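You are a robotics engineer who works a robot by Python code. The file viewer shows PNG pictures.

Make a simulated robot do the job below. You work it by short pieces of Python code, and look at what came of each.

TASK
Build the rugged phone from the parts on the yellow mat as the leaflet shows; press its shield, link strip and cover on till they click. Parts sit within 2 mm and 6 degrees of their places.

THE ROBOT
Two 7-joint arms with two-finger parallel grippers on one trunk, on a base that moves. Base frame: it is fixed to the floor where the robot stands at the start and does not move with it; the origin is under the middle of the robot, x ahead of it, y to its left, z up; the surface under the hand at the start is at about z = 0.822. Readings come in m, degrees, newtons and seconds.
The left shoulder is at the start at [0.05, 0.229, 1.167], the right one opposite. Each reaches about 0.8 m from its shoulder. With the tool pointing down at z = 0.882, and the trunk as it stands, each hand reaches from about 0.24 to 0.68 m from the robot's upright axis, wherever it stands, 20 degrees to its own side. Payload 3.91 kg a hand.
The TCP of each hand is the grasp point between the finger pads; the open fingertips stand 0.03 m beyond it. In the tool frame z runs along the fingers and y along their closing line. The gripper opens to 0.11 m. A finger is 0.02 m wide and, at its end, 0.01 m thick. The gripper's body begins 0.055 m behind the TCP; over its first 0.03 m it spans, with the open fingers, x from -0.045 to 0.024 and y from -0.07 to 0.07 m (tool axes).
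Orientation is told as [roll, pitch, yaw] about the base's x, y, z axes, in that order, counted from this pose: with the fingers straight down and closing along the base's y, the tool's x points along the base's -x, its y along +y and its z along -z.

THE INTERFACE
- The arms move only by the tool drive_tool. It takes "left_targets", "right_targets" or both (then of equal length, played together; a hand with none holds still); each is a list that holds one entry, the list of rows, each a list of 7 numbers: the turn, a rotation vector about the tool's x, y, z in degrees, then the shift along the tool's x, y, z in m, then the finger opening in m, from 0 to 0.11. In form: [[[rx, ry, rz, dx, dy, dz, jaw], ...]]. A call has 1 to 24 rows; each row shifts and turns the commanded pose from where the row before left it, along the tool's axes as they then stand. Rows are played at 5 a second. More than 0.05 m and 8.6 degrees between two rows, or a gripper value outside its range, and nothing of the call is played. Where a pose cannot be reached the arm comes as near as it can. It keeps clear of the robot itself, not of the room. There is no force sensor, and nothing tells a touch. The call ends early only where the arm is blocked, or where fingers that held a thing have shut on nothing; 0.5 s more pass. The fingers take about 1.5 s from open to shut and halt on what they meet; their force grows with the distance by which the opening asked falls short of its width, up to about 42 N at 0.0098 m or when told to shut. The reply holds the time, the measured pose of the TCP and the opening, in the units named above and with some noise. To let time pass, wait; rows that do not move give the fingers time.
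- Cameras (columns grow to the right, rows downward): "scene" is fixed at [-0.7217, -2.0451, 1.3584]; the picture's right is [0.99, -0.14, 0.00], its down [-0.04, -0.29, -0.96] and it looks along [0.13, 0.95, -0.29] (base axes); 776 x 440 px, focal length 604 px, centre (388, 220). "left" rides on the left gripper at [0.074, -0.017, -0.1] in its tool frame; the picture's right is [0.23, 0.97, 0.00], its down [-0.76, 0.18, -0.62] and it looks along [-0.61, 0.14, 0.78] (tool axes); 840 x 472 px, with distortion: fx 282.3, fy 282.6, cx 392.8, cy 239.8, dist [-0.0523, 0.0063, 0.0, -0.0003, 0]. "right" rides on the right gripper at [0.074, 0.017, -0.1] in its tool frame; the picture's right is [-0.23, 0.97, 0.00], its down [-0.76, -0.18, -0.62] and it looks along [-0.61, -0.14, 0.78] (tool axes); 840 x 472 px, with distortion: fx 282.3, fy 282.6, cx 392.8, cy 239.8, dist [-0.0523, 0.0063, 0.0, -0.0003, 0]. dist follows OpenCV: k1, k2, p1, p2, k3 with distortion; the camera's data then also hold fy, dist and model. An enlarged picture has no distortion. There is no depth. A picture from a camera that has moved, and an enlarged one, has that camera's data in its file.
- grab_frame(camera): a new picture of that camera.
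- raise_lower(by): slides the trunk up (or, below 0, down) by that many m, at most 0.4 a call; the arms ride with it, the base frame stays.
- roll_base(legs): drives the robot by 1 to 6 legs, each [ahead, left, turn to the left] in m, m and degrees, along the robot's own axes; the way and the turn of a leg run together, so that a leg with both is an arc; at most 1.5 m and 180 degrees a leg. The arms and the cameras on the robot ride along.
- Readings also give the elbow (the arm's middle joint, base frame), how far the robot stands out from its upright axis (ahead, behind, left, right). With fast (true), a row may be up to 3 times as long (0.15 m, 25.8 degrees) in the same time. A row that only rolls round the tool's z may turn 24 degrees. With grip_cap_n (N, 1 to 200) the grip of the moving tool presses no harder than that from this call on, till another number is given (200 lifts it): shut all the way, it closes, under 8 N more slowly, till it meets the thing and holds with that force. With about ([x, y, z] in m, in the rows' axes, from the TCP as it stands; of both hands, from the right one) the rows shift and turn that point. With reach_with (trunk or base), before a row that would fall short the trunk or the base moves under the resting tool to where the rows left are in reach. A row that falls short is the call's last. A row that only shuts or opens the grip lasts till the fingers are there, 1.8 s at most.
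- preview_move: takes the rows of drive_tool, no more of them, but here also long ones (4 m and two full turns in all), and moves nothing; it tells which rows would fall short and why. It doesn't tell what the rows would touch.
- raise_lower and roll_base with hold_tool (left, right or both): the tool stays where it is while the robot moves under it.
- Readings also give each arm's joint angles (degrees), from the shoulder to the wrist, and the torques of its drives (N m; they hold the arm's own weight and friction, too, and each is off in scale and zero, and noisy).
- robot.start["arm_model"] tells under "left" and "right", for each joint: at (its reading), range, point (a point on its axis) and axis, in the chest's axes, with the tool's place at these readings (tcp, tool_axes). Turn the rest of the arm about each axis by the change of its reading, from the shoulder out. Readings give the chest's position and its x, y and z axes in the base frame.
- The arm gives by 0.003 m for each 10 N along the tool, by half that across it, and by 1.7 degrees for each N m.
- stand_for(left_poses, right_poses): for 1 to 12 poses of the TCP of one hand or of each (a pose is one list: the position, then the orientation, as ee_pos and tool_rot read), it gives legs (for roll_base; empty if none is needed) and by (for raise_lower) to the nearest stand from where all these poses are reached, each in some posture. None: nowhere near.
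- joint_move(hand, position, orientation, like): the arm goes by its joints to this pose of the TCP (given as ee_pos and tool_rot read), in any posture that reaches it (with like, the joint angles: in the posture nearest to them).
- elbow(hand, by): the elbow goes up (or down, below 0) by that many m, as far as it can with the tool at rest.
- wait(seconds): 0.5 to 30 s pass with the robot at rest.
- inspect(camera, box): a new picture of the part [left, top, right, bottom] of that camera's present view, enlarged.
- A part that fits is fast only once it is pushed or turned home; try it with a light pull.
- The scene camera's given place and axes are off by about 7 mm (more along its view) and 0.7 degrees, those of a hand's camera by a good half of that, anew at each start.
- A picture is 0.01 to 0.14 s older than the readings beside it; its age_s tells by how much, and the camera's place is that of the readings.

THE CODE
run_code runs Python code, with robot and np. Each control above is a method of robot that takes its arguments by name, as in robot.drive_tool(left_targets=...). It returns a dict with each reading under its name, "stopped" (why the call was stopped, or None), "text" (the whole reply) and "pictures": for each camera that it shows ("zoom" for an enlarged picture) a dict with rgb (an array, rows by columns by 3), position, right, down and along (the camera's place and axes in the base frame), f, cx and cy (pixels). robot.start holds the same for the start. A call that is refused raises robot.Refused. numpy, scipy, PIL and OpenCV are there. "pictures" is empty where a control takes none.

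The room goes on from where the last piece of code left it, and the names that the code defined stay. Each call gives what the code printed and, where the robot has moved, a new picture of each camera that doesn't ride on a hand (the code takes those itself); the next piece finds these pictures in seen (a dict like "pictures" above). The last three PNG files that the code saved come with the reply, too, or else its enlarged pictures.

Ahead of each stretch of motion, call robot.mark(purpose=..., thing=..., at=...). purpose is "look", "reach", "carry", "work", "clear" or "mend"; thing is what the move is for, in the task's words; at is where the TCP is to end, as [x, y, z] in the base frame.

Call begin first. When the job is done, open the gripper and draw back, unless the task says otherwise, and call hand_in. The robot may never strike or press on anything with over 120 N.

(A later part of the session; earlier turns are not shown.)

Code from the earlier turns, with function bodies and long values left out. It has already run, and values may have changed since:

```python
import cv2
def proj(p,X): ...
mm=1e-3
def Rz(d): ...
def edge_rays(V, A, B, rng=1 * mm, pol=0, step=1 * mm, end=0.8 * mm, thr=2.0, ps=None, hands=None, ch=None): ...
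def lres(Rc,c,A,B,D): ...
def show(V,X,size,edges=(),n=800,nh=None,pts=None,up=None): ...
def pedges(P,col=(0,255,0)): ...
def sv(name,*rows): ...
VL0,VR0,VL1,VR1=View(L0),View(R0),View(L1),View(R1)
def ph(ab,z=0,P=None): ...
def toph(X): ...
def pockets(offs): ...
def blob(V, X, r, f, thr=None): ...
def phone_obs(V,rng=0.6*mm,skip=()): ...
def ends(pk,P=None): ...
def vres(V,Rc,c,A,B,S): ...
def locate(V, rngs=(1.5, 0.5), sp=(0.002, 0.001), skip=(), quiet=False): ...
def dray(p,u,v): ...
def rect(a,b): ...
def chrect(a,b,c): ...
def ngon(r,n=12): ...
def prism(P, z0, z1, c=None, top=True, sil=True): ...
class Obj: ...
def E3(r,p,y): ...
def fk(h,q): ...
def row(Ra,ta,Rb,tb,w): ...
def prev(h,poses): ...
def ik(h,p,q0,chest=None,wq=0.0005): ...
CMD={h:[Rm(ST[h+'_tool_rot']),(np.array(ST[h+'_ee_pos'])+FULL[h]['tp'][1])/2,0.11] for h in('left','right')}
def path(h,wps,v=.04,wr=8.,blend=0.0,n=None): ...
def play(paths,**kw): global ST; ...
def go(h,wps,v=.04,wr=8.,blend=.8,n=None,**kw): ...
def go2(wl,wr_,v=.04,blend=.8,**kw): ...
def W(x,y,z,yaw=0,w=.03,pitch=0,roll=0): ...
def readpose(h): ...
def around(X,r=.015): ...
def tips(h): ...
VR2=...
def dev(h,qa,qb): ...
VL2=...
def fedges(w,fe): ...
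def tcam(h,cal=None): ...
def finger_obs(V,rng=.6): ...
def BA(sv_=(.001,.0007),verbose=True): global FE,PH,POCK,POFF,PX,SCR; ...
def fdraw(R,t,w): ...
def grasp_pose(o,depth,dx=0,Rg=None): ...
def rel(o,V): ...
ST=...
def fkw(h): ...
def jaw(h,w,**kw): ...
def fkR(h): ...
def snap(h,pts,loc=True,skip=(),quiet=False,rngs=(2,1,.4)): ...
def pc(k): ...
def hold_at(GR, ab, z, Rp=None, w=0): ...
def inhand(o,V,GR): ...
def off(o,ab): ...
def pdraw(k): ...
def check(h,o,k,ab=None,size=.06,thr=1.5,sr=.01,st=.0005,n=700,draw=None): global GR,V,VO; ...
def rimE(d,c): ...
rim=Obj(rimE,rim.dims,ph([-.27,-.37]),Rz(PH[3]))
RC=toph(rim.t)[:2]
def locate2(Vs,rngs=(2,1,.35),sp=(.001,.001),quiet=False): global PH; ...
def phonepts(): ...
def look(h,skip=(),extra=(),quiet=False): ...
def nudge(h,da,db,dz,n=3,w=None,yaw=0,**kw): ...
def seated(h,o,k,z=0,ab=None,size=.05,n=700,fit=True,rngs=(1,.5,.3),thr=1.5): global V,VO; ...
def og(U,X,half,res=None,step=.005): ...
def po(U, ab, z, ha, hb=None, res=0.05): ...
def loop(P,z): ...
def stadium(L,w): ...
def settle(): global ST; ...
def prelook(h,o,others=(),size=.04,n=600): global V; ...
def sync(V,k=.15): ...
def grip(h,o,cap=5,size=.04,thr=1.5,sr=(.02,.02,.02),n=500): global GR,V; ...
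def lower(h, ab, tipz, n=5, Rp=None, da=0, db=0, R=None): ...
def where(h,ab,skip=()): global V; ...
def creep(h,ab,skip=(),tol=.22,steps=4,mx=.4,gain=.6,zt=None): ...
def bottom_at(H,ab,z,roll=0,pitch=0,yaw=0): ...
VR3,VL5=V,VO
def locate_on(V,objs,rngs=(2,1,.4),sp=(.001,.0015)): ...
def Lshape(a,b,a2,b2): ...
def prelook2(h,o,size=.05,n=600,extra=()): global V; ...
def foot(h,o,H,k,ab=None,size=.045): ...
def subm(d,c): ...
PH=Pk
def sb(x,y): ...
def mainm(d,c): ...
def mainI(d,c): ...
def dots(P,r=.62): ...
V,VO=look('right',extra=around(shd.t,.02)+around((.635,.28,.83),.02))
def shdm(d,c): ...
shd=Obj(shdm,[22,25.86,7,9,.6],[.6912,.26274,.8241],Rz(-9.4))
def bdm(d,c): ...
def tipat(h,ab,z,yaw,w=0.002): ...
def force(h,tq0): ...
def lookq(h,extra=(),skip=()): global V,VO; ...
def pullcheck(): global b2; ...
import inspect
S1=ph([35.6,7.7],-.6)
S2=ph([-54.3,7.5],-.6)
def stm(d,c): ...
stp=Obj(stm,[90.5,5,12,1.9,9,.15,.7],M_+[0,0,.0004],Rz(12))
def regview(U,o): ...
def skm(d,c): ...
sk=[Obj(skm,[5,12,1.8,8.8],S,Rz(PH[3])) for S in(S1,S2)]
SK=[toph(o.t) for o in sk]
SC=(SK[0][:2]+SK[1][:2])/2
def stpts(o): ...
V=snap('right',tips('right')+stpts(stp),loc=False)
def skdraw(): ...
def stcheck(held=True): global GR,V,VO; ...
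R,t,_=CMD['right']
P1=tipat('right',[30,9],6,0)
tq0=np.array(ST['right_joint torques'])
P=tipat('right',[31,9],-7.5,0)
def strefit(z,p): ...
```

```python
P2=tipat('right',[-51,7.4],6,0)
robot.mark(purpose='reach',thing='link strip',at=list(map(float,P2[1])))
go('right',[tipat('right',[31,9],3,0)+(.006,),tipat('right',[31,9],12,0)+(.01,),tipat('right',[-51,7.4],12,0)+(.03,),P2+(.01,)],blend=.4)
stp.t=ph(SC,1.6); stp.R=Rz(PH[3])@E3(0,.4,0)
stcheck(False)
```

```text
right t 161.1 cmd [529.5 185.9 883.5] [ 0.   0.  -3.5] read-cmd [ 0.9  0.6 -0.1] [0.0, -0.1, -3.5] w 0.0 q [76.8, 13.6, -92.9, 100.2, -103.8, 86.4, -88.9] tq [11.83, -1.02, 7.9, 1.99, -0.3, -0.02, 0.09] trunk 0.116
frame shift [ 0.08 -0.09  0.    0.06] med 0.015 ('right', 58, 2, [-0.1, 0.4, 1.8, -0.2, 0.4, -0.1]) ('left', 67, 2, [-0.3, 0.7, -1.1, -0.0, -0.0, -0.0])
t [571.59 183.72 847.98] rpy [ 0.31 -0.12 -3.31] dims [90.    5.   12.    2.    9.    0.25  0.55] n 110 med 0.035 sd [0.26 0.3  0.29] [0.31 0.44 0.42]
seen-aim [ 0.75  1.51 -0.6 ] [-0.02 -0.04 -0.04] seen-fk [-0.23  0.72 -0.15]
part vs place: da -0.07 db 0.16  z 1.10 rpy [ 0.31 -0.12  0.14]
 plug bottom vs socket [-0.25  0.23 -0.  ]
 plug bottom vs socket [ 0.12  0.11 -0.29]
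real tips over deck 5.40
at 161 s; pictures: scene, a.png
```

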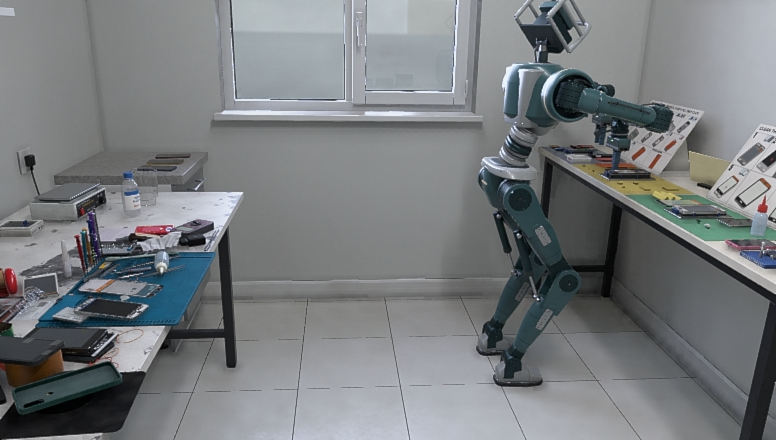

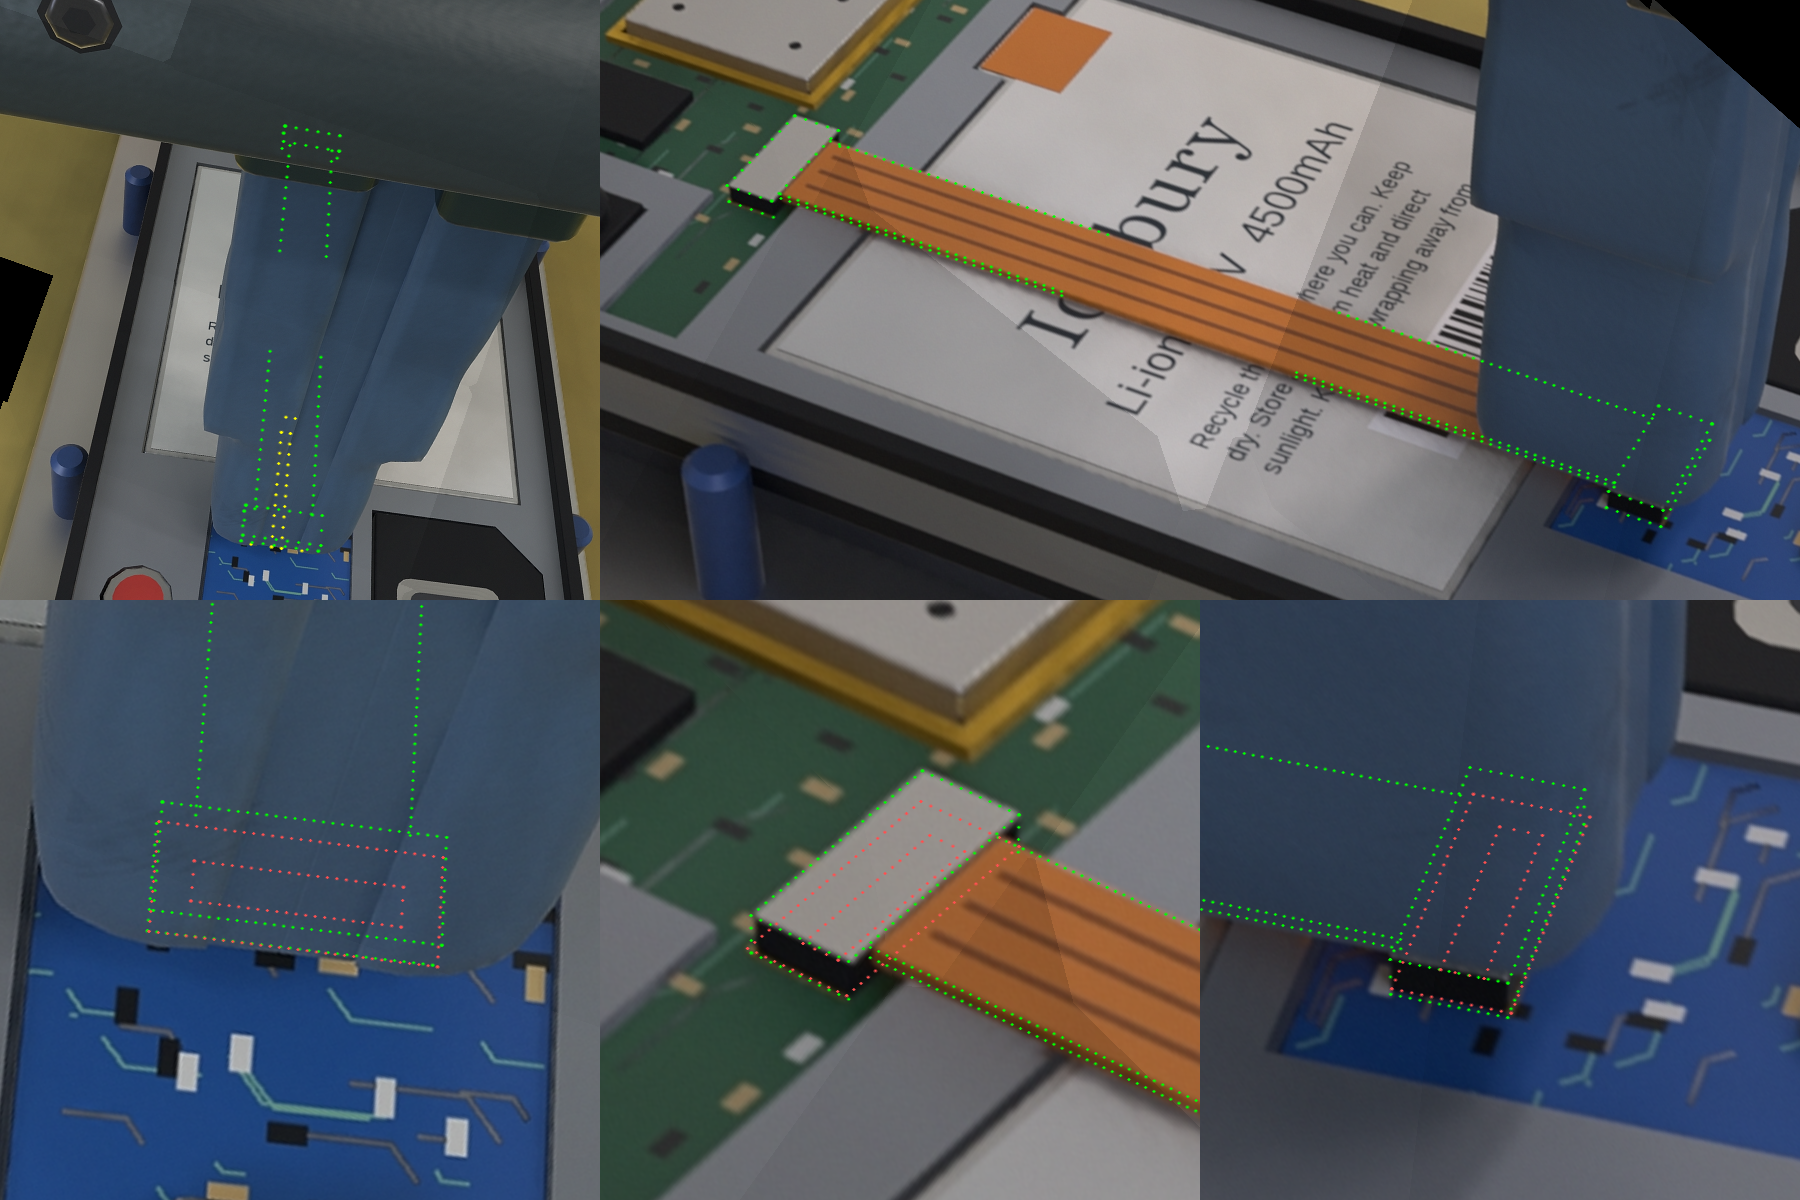

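```python
tq0=np.array(ST['right_joint torques'])
robot.mark(purpose='work',thing='link strip',at=list(map(float,tipat('right',[-52,7],1.2,0)[1])))
go('right',[tipat('right',[-52,7],-7,0)],n=6,blend=0); print('F',force('right',tq0))
cvX=np.array([.632,.373,.831])
VL9=snap('left',sum([around(cvX+Rz(-3.5)@[a,b,0],.015) for a in np.linspace(-.08,.08,7) for b in(-.04,0,.04)],[])+around([.635,.28,.828],.02)+tips('left'),loc=False); VL9.R,VL9.t=VO.tool(); VL9.d=np.zeros(6)
sv('a.png',[show(U,cvX,.2,[],600) for U in (VL9,VL5,VL1)],[show(U,cvX,.2,[],600) for U in (VL0,VR0,VR1)])
for U in (VL9,VL5,VL1,VL0,VL2): print(U.cam()[1])
X=ph([48,-39],-4)
sv('b.png',[show(VR2,X,.05,[],900,500),show(VR0,X,.05,[],900,500)])
```

```text
right t 162.5 cmd [528.9 185.7 870.5] [ 0.   0.  -3.5] read-cmd [1.6 0.6 6.5] [0.3, -0.3, -3.6] w 0.0 q [76.3, 13.8, -93.3, 100.3, -104.6, 85.8, -88.9] tq [5.73, -1.04, 2.76, 0.27, -0.33, -0.36, 0.02] trunk 0.116
F [  1.046    2.9703 -19.3794]
[0.4822 0.3879 1.048 ]
[0.4832 0.3886 1.0482]
[0.4157 0.3954 1.2181]
[0.268  0.2248 1.2186]
[0.5279 0.3458 1.0482]
at 163 s; pictures: scene, a.png, b.png
```

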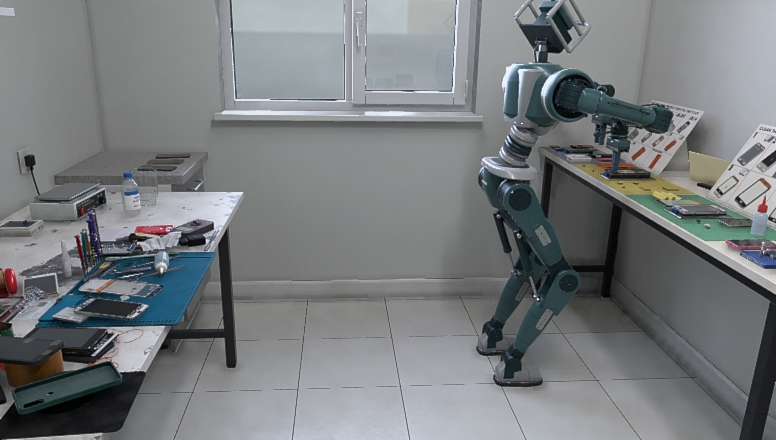

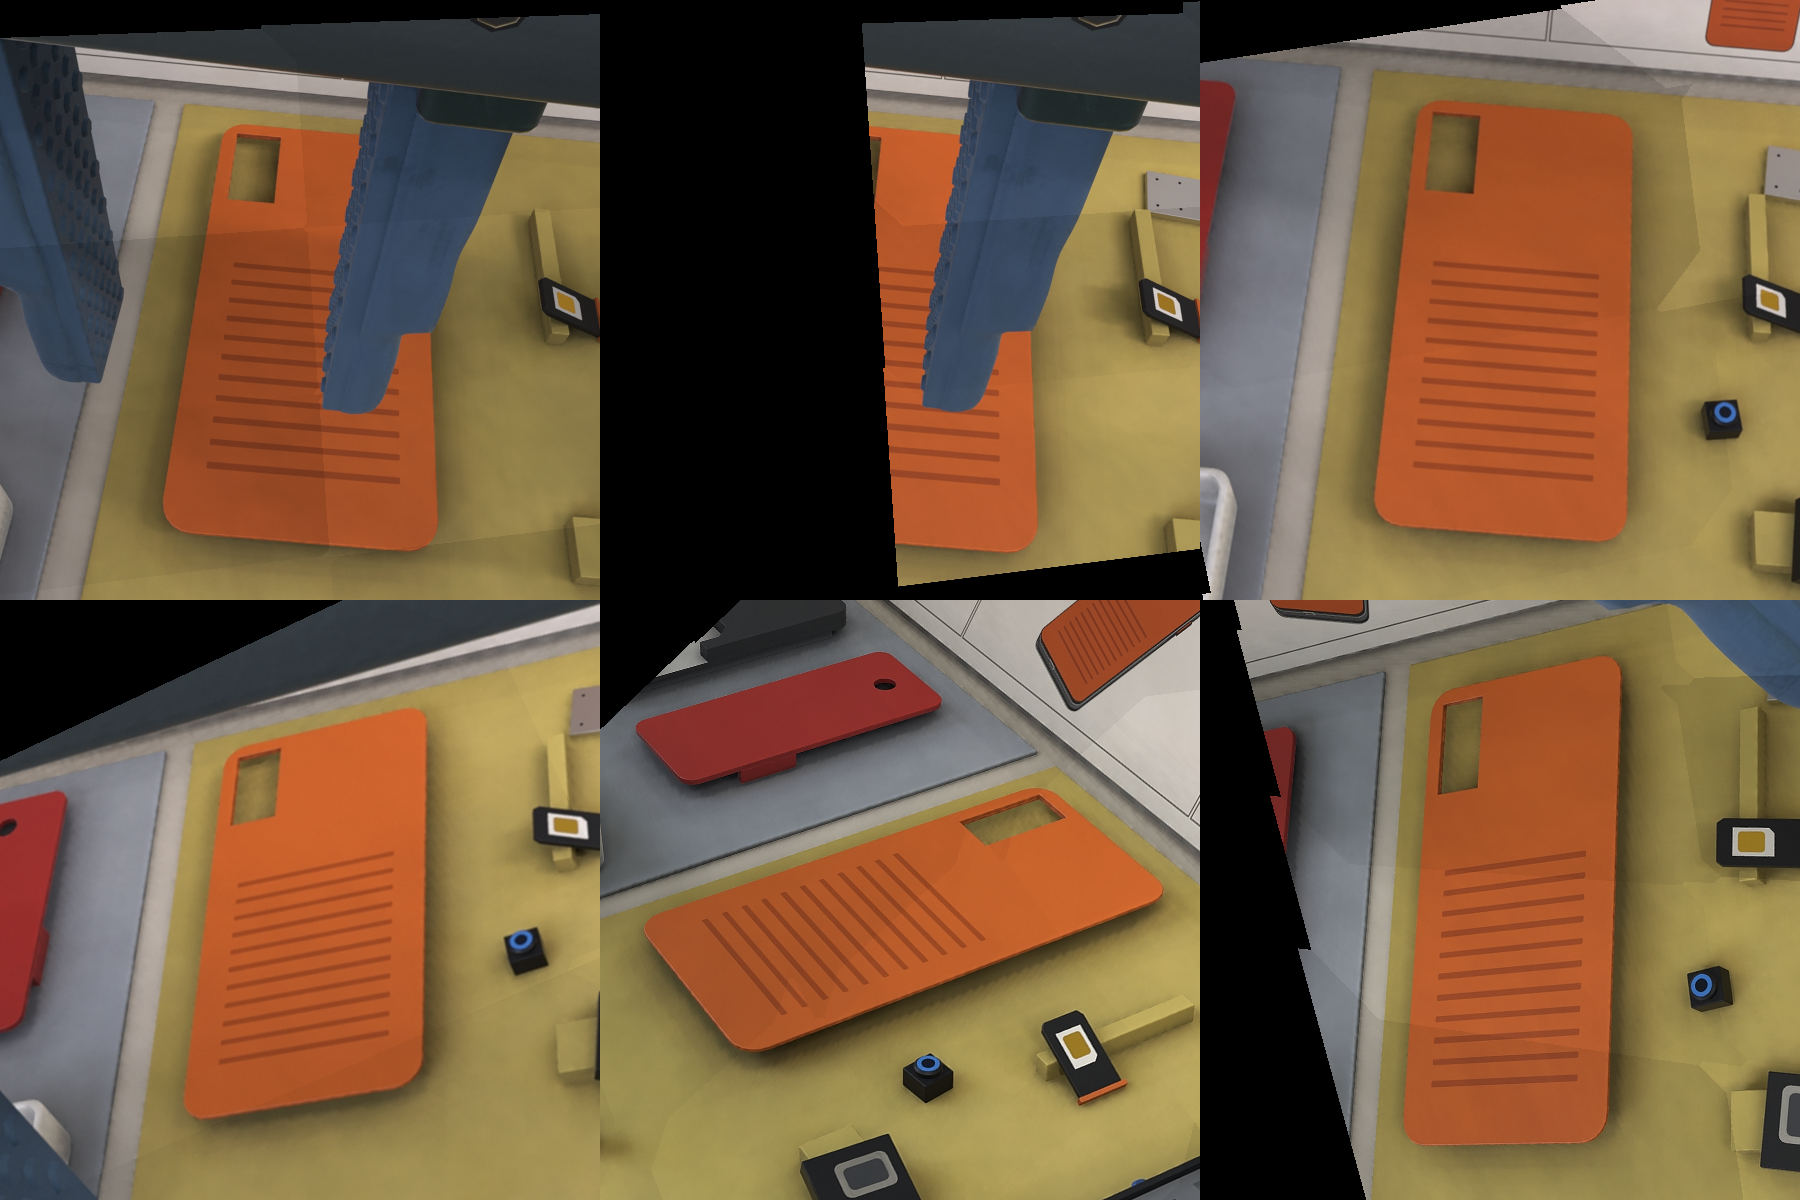

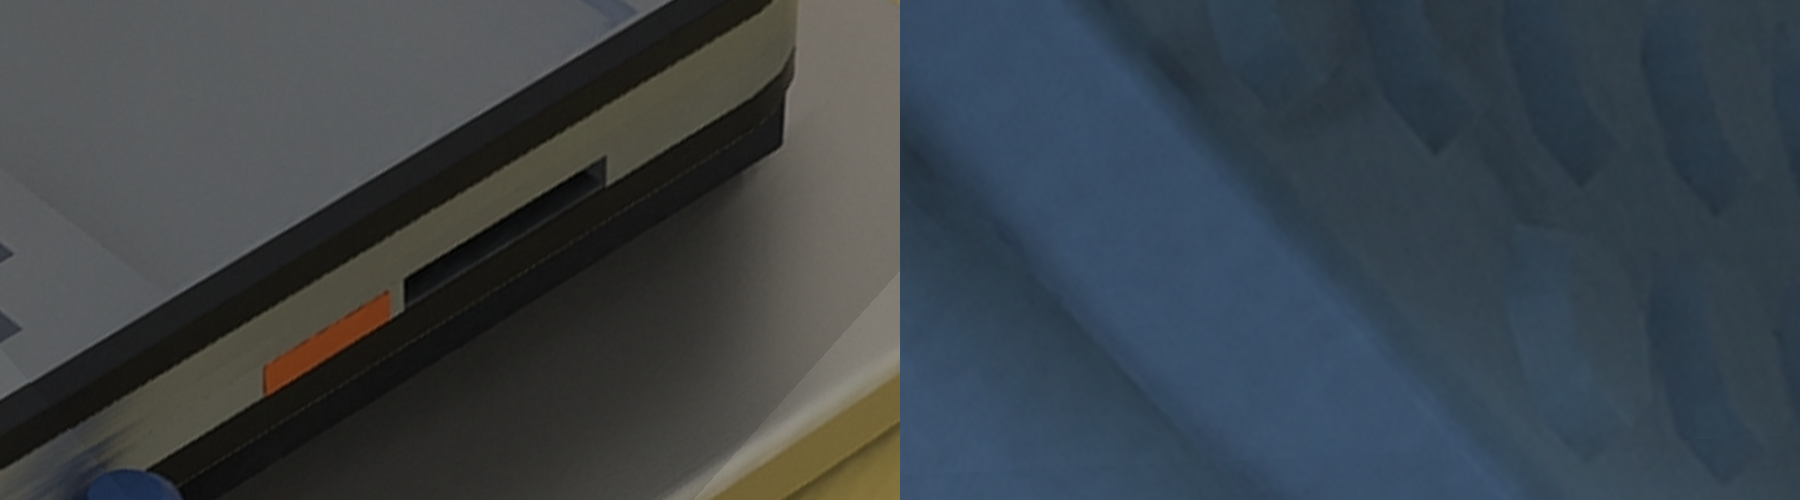

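```python
sv('a.png',[og(VL9,cvX,.09,res=.0002,step=.01),og(VL1,cvX,.09,res=.0002,step=.01)])
wX=np.array([.692,.393,.831])
sv('b.png',[show(U,wX,.05,[],600) for U in (VL9,VR0,VR1)],[show(U,[.555,.345,.831],.04,[],600) for U in (VL9,VR0,VL0)])
```

```text
at 163 s; pictures: a.png, b.png
```

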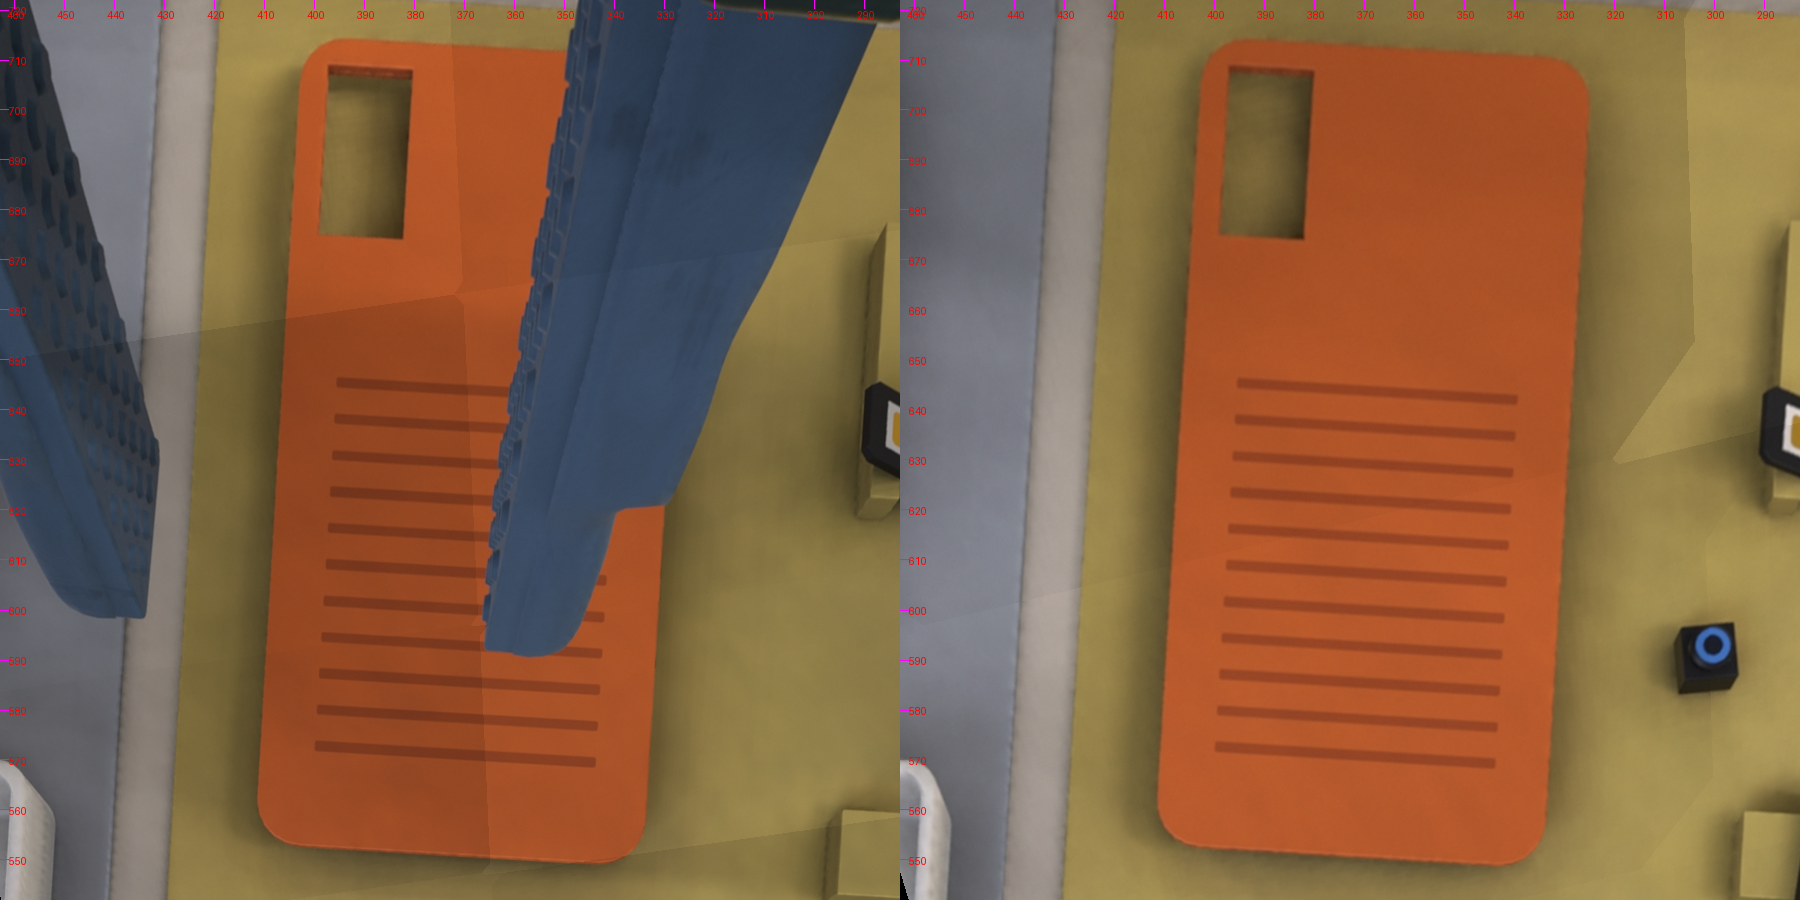

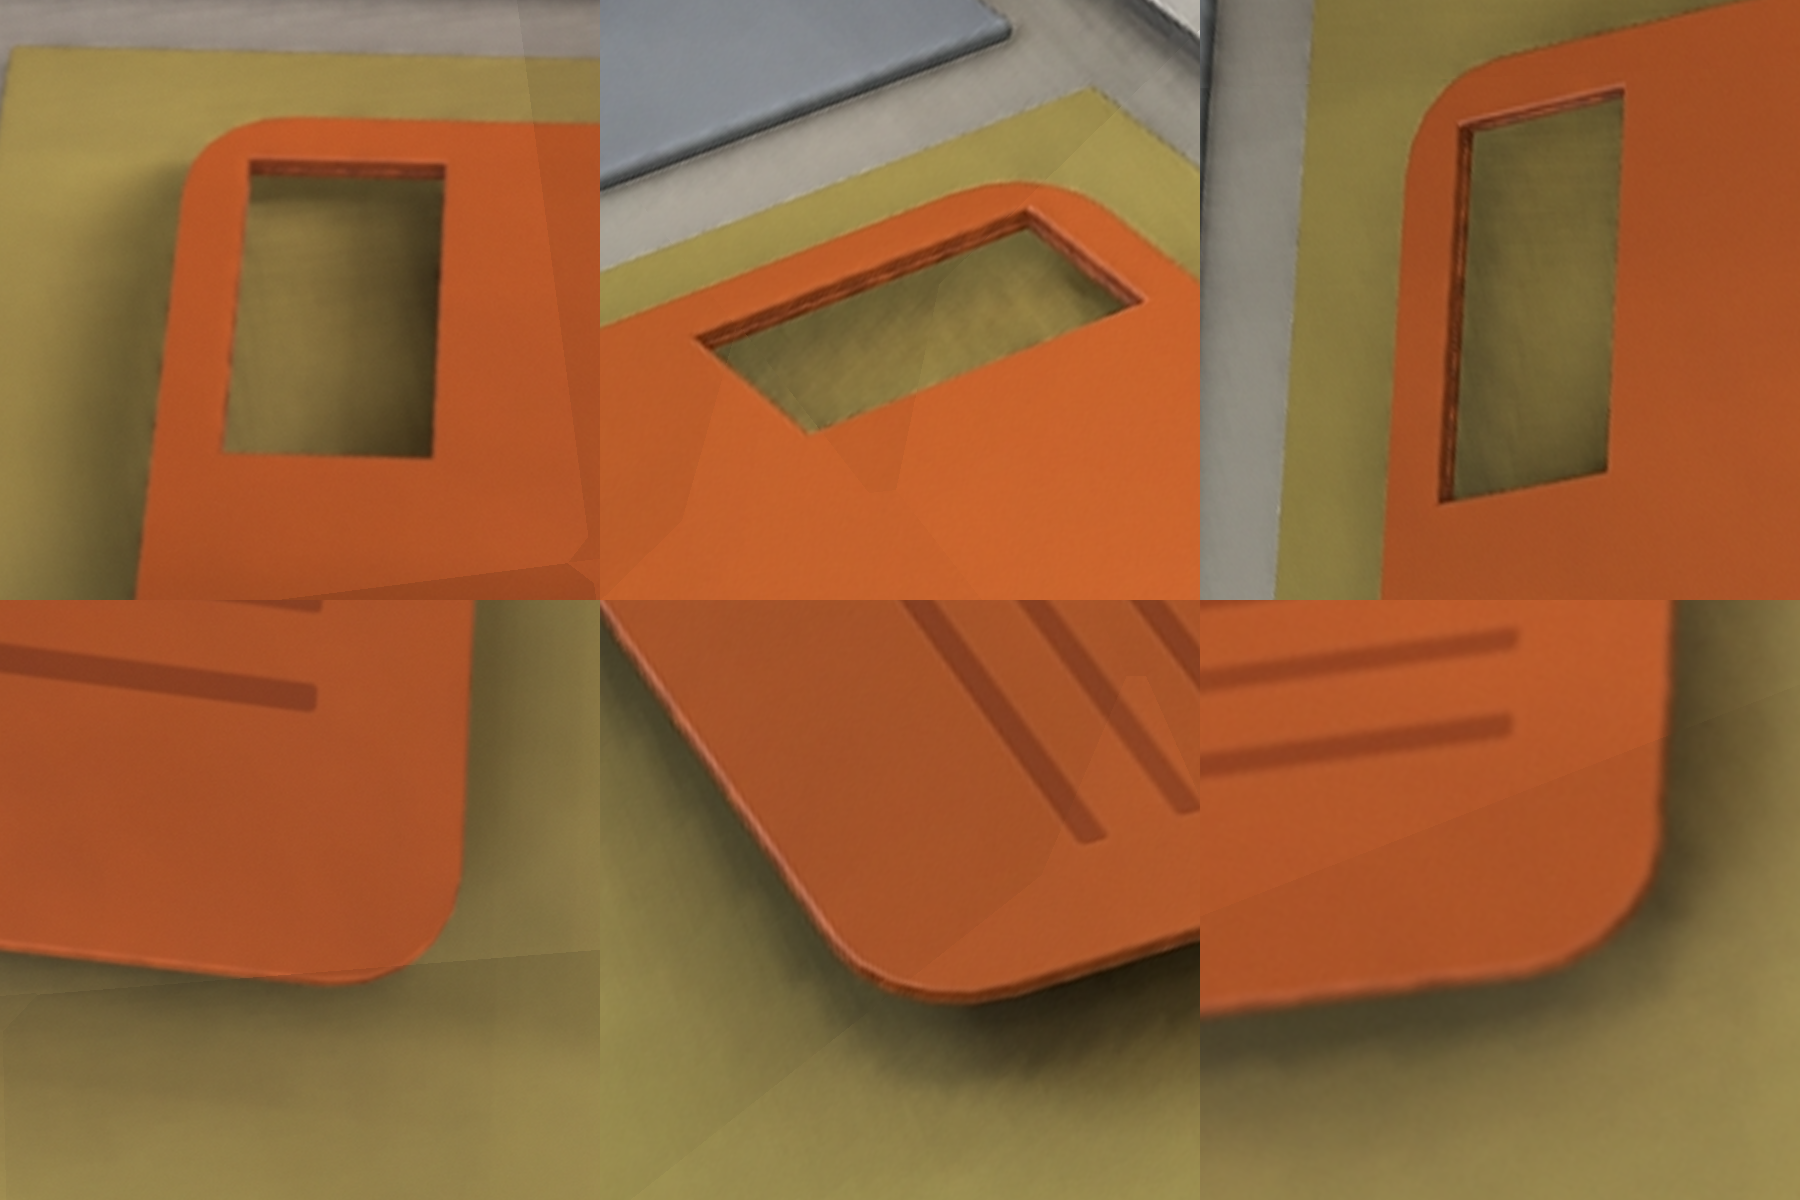

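```python
def cvm(d,c):
    L,Wd,th,wa,wb,wl,ww,s0,sp_,sw=d; E=[]; A_=np.array
    for s in(1,-1):
        z=-th if s*c[0]>L/2 else 0; E.append((A_([s*L/2,-Wd/2+10,z]),A_([s*L/2,Wd/2-10,z]),True))
        z=-th if s*c[1]>Wd/2 else 0
        for x0,x1 in((-L/2+10,-14),(14,L/2-10)): E.append((A_([x0,s*Wd/2,z]),A_([x1,s*Wd/2,z]),True))
        E.append((A_([wa+s*wl/2,wb-ww/2,0]),A_([wa+s*wl/2,wb+ww/2,0]),s*(c[0]-wa)>wl/2))
        E.append((A_([wa-wl/2,wb+s*ww/2,0]),A_([wa+wl/2,wb+s*ww/2,0]),s*(c[1]-wb)>ww/2))
    for i in(0,10):
        for s in(1,-1): x=s0+i*sp_+s*sw/2; E.append((A_([x,-26,0]),A_([x,26,0]),True))
    return E
cov=Obj(cvm,[161.7,77.85,1.1,58.3,24.3,34,17,-60.8,7.29,2],[.6319,.3685,.831],Rz(-3.2))
cov.fit([VL9],(2,1,.5),sr=(.002,.002,.1),st=(.01,.01,.002),sd=[.01,.01,.01,1,1,.3,.3,1,.1,.3],thr=2)
Us=[VL9]+[regview(U,cov) for U in (VL1,VR0,VR1)]
for i in range(2):
    cov.fit(Us,(.8,.4),sr=(.002,.002,.1),st=(.01,.01,.002),sd=[.05,.3,.4,1,1,.3,.3,1,.1,.3],thr=2)
    for U in Us[1:]: locate_on(U,[cov],(.5,),sp=(.001,.002))
sv('a.png',[cov.show(U,.19,850) for U in (VL9,Us[2])])
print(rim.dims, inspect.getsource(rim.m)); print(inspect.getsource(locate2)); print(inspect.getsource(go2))
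```

```text
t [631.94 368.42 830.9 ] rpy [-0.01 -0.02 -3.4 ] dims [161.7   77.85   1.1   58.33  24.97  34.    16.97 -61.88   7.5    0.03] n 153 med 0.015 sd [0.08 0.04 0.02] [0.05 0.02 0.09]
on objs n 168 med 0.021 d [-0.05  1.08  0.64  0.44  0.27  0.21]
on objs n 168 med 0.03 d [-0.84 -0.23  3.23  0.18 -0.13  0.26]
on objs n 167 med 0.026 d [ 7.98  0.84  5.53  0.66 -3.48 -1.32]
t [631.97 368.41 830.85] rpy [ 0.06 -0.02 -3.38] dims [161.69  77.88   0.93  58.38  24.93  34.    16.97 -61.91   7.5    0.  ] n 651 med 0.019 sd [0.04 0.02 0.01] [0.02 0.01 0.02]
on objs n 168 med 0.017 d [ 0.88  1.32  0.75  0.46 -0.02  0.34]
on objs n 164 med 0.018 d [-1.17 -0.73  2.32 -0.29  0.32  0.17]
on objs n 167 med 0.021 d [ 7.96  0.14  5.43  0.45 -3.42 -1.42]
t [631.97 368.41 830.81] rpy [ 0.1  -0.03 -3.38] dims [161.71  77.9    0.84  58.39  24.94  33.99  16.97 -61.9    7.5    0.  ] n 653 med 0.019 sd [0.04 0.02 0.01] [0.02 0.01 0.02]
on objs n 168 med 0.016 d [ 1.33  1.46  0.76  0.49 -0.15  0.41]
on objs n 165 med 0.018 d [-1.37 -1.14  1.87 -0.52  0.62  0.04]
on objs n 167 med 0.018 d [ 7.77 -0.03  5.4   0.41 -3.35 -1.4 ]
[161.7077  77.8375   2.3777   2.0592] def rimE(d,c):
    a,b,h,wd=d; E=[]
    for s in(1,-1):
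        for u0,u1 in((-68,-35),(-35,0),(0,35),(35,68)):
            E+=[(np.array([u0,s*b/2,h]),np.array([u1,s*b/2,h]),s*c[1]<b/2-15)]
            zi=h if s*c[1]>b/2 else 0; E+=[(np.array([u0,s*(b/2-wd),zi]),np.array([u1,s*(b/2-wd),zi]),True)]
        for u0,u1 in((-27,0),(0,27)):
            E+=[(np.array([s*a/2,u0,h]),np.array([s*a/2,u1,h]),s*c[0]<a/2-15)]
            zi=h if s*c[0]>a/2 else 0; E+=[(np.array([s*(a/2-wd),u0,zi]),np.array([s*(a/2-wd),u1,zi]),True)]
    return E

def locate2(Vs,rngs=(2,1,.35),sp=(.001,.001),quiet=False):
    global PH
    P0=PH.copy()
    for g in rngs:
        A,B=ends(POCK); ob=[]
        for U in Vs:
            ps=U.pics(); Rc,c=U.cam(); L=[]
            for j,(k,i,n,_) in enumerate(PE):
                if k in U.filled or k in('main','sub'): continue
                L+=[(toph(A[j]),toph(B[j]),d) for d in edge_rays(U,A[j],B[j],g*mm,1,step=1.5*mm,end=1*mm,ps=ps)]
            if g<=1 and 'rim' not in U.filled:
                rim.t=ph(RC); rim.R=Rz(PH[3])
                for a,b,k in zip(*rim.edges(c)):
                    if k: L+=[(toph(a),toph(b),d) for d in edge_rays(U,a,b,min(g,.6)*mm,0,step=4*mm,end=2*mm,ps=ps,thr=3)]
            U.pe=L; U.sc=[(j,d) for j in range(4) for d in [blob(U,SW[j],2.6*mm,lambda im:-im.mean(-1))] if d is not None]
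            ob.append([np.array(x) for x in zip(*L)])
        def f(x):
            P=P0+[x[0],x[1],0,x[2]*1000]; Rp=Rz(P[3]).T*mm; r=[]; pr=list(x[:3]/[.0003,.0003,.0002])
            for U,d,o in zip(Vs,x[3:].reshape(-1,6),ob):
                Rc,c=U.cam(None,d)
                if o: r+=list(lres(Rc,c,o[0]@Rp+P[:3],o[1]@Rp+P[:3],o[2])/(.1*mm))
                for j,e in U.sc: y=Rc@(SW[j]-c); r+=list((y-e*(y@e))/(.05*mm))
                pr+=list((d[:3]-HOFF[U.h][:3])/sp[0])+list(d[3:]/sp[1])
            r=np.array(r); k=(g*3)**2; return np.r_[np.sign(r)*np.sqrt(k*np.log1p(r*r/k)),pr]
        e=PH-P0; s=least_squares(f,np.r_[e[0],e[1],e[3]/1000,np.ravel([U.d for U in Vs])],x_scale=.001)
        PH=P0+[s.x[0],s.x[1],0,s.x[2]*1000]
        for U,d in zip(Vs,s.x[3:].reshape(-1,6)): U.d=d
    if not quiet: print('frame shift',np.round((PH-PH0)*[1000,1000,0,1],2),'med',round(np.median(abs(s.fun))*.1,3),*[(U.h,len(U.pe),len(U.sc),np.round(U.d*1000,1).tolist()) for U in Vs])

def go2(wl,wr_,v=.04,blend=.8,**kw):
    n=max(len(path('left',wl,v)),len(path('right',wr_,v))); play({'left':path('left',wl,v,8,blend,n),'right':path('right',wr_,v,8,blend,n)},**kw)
at 163 s; pictures: a.png
```

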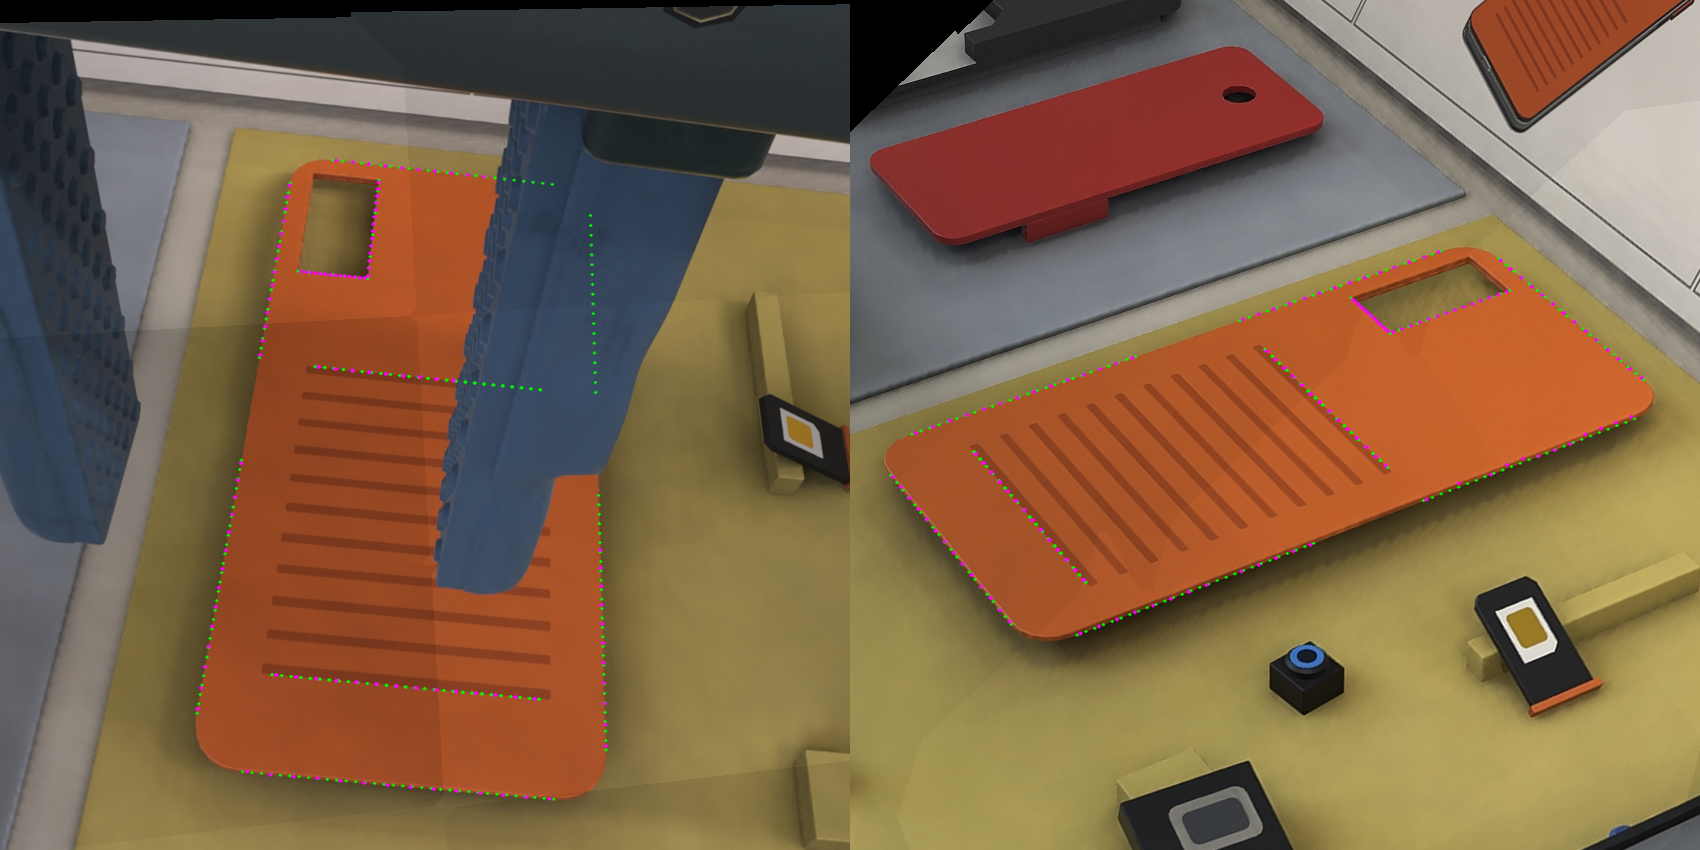

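```python
OBS=W(.535,-.05,.94,10,.03)
robot.mark(purpose='clear',thing='link strip',at=[.535,-.05,.94])
go('right',[tipat('right',[-52,7],3,0)+(.006,),tipat('right',[-52,7],35,0,.01)+(.02,),OBS],blend=.6)
V,VO=look('right'); sync(V)
stp.t=ph(SC,1.2); stp.R=Rz(PH[3]); stp.fit([V,VO],(.5,.3),sr=(.01,)*3,st=(.0007,)*3,thr=1.5); off(stp,SC)
sv('a.png',[show(V,ph([0,0]),.18,[],1700,800)],[show(VO,ph([0,0]),.18,[],1700,800)])
```

```text
right t 165.4 cmd [535. -50. 940.] [ 0.  0. 10.] read-cmd [ 0.8  1.1 -1. ] [-0.1, -0.3, 9.9] w 0.03 q [81.7, 57.6, -88.0, 120.8, -96.6, 87.8, -126.5] tq [9.77, -0.36, 7.34, 0.58, -0.36, 0.14, 0.05] trunk 0.116
frame shift [-0.02 -0.05  0.    0.05] med 0.015 ('right', 94, 2, [0.6, -0.6, 2.6, -0.2, -0.1, 0.6]) ('left', 122, 2, [0.1, -0.5, -2.1, 0.0, 0.0, -0.0])
seen-aim [-0.22  0.38 -0.91] [-0.02 -0.26 -0.12] seen-fk [0.02 0.41 0.42]
t [571.52 183.78 848.12] rpy [ 0.03 -0.04 -3.33] dims [90.    5.   12.    2.    9.    0.25  0.55] n 296 med 0.041 sd [0.14 0.02 0.02] [0.01 0.01 0.01]
part vs place: da -0.04 db 0.18  z 1.24 rpy [ 0.03 -0.04  0.13]
at 165 s; pictures: scene, a.png
```

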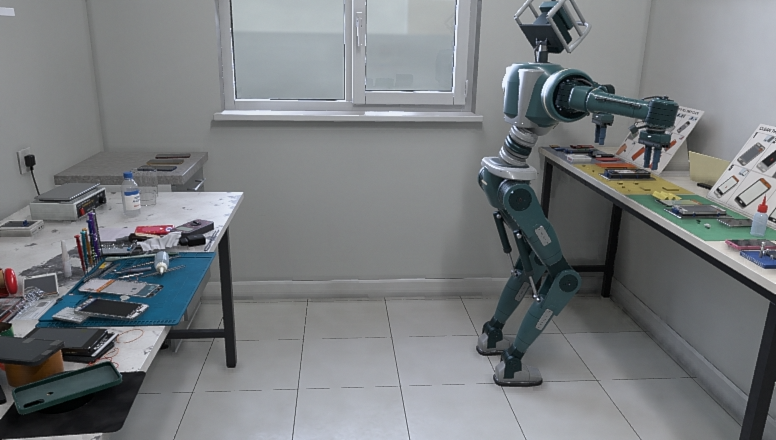

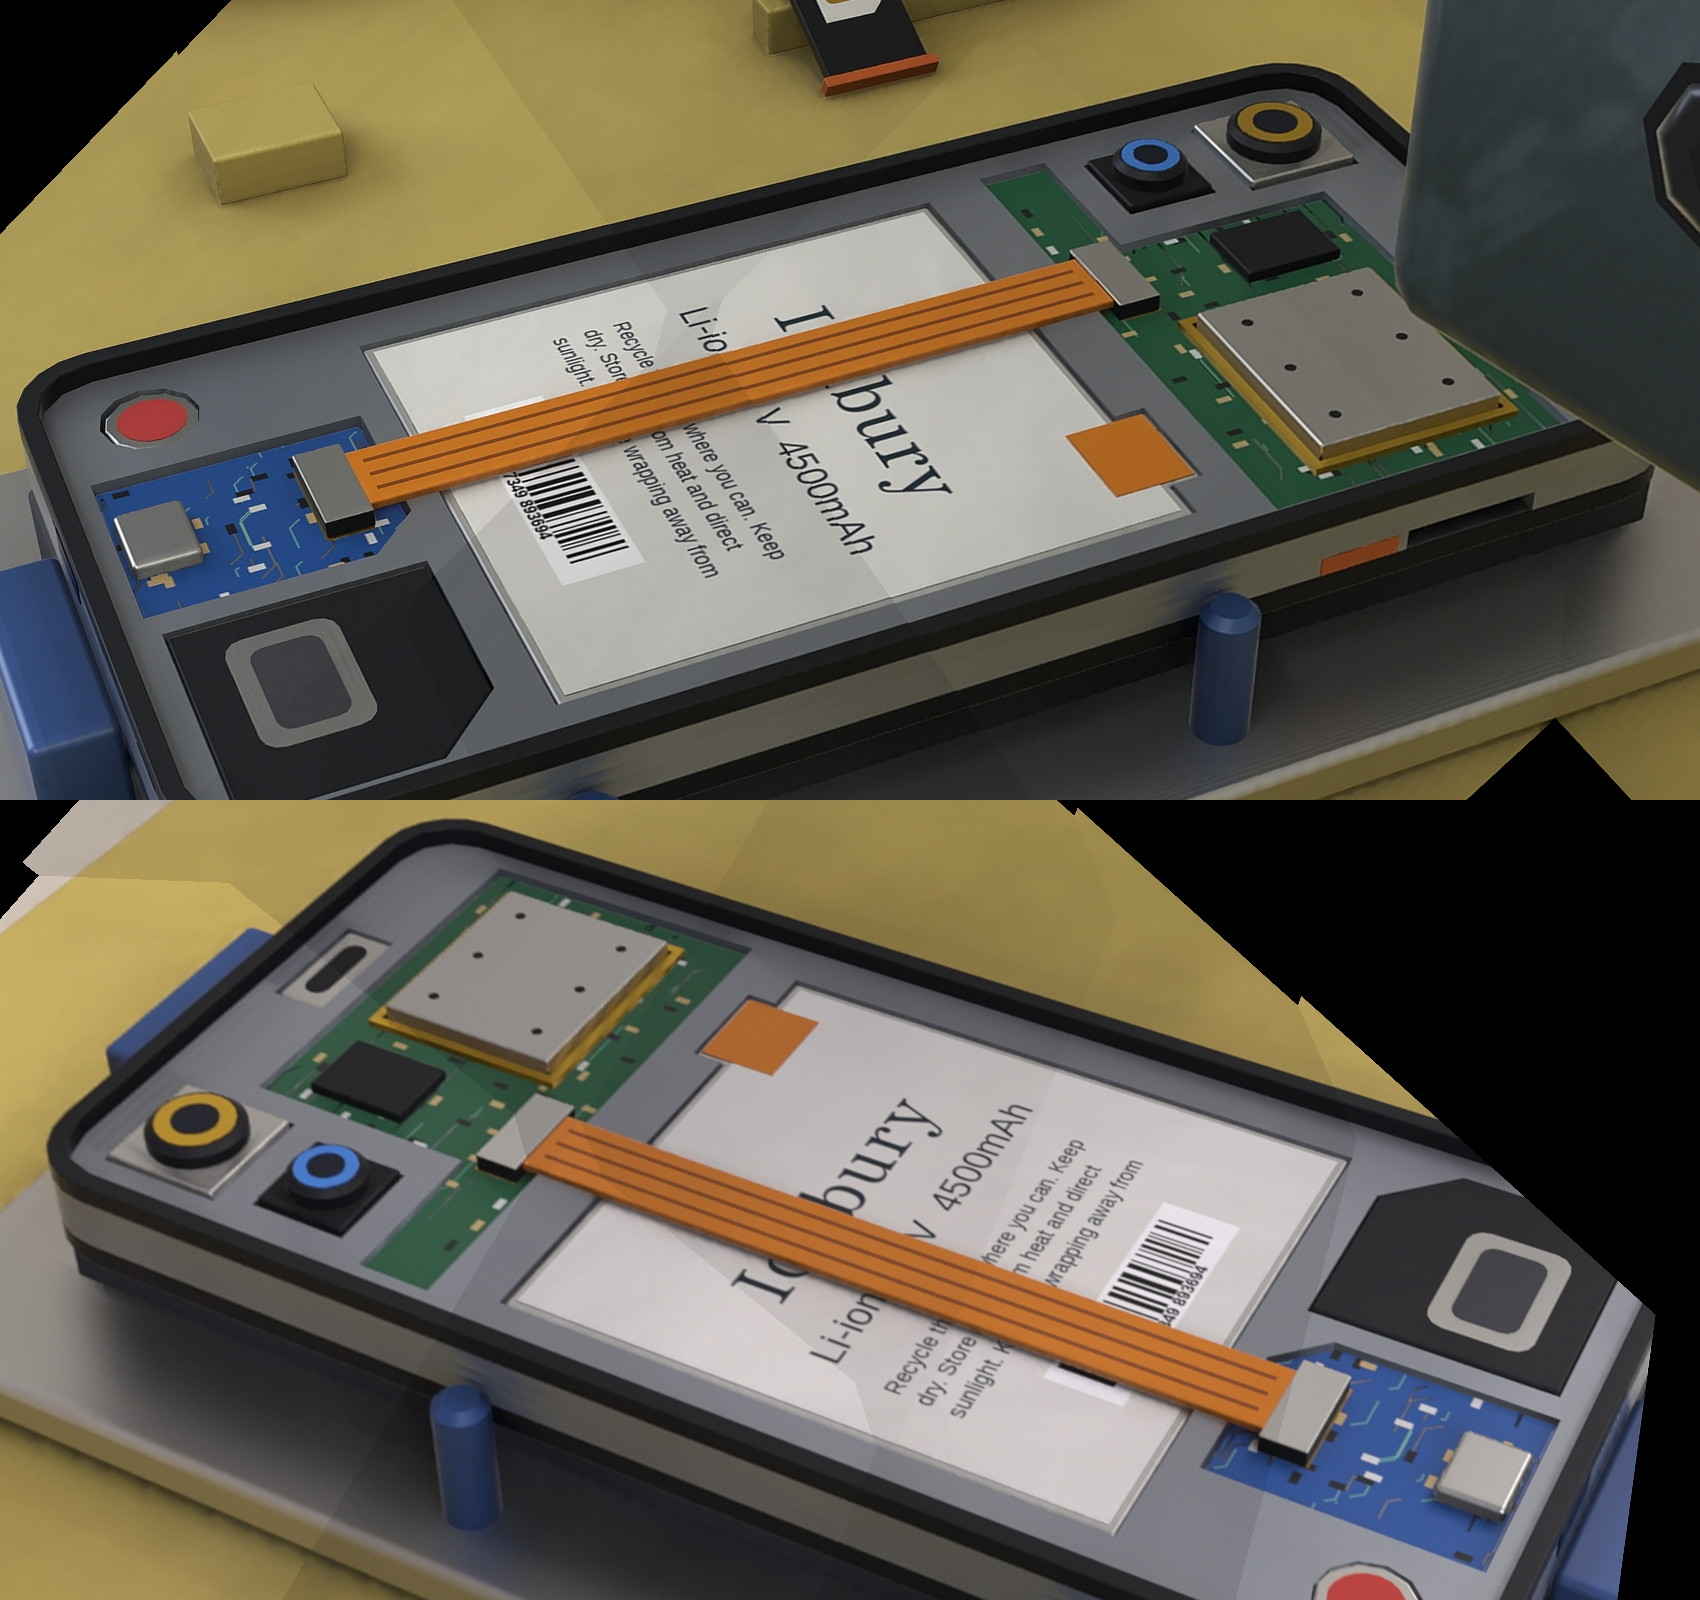

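```python
VRo,VLo=V,VO
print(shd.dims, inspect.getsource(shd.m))
shd.t=ph([50.8,-16.4],1.7); shd.R=Rz(PH[3]); 
sT=Obj(lambda d,c:prism(rect(d[0],d[1]),-1,0,c,top=True,sil=False),shd.dims[:2],shd.t,shd.R); sT.fit([V,VO],(.6,.3),sr=(.02,)*3,st=(.001,)*3,thr=2); print(toph(sT.t))
X=sT.t
sv('a.png',[show(V,X,.045,[],900,700),show(VO,X,.045,[],900,700)],[show(U,[.684,.25,.824],.05,[],600) for U in (VR0,VL0,VR2)])
def side(U,a0,a1,z0,z1,b,res=.025):
    aa,zz=np.meshgrid(np.arange(a0,a1,res)+res/2,np.arange(z1,z0,-res)-res/2)
    P=np.stack([aa,aa*0+b,zz],-1)*mm@Rz(PH[3]).T+PH[:3]
    out=np.zeros(aa.shape+(3,),np.uint8); best=np.zeros(aa.shape)
    for p in U.pics():
        uv=proj(p,P).astype(np.float32); h,w=p['rgb'].shape[:2]
        m=np.minimum(np.minimum(uv[...,0],w-1-uv[...,0]),np.minimum(uv[...,1],h-1-uv[...,1])); s=m>best
        if s.any(): im=cv2.remap(p['rgb'],uv[...,0]-.5,uv[...,1]-.5,cv2.INTER_CUBIC); out[s]=im[s]; best[s]=m[s]
    out=(255*(out/255.)**.6).astype(np.uint8)
    for a in range(int(a0),int(a1)):
        x=int((a-a0)/res); cv2.line(out,(x,0),(x,12),(255,0,255),1)
        if a%2==0: cv2.putText(out,str(a),(x-10,28),0,.5,(255,0,0),1)
    for z in range(int(z0),int(z1)):
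        y=int((z1-z)/res); cv2.line(out,(0,y),(12,y),(255,0,255),1); cv2.putText(out,str(z),(14,y+5),0,.5,(255,0,0),1)
    return out
sv('b.png',[side(V,26,70,-16,4,RC[1]-38.92)])
```

```text
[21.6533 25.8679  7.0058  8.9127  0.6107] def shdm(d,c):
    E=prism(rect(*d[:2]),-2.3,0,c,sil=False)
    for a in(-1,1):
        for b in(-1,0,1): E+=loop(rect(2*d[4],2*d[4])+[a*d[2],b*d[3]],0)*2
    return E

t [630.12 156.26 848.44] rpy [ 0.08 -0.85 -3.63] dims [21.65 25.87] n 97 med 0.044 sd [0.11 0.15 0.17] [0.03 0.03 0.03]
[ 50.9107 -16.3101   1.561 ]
at 165 s; pictures: a.png, b.png
```

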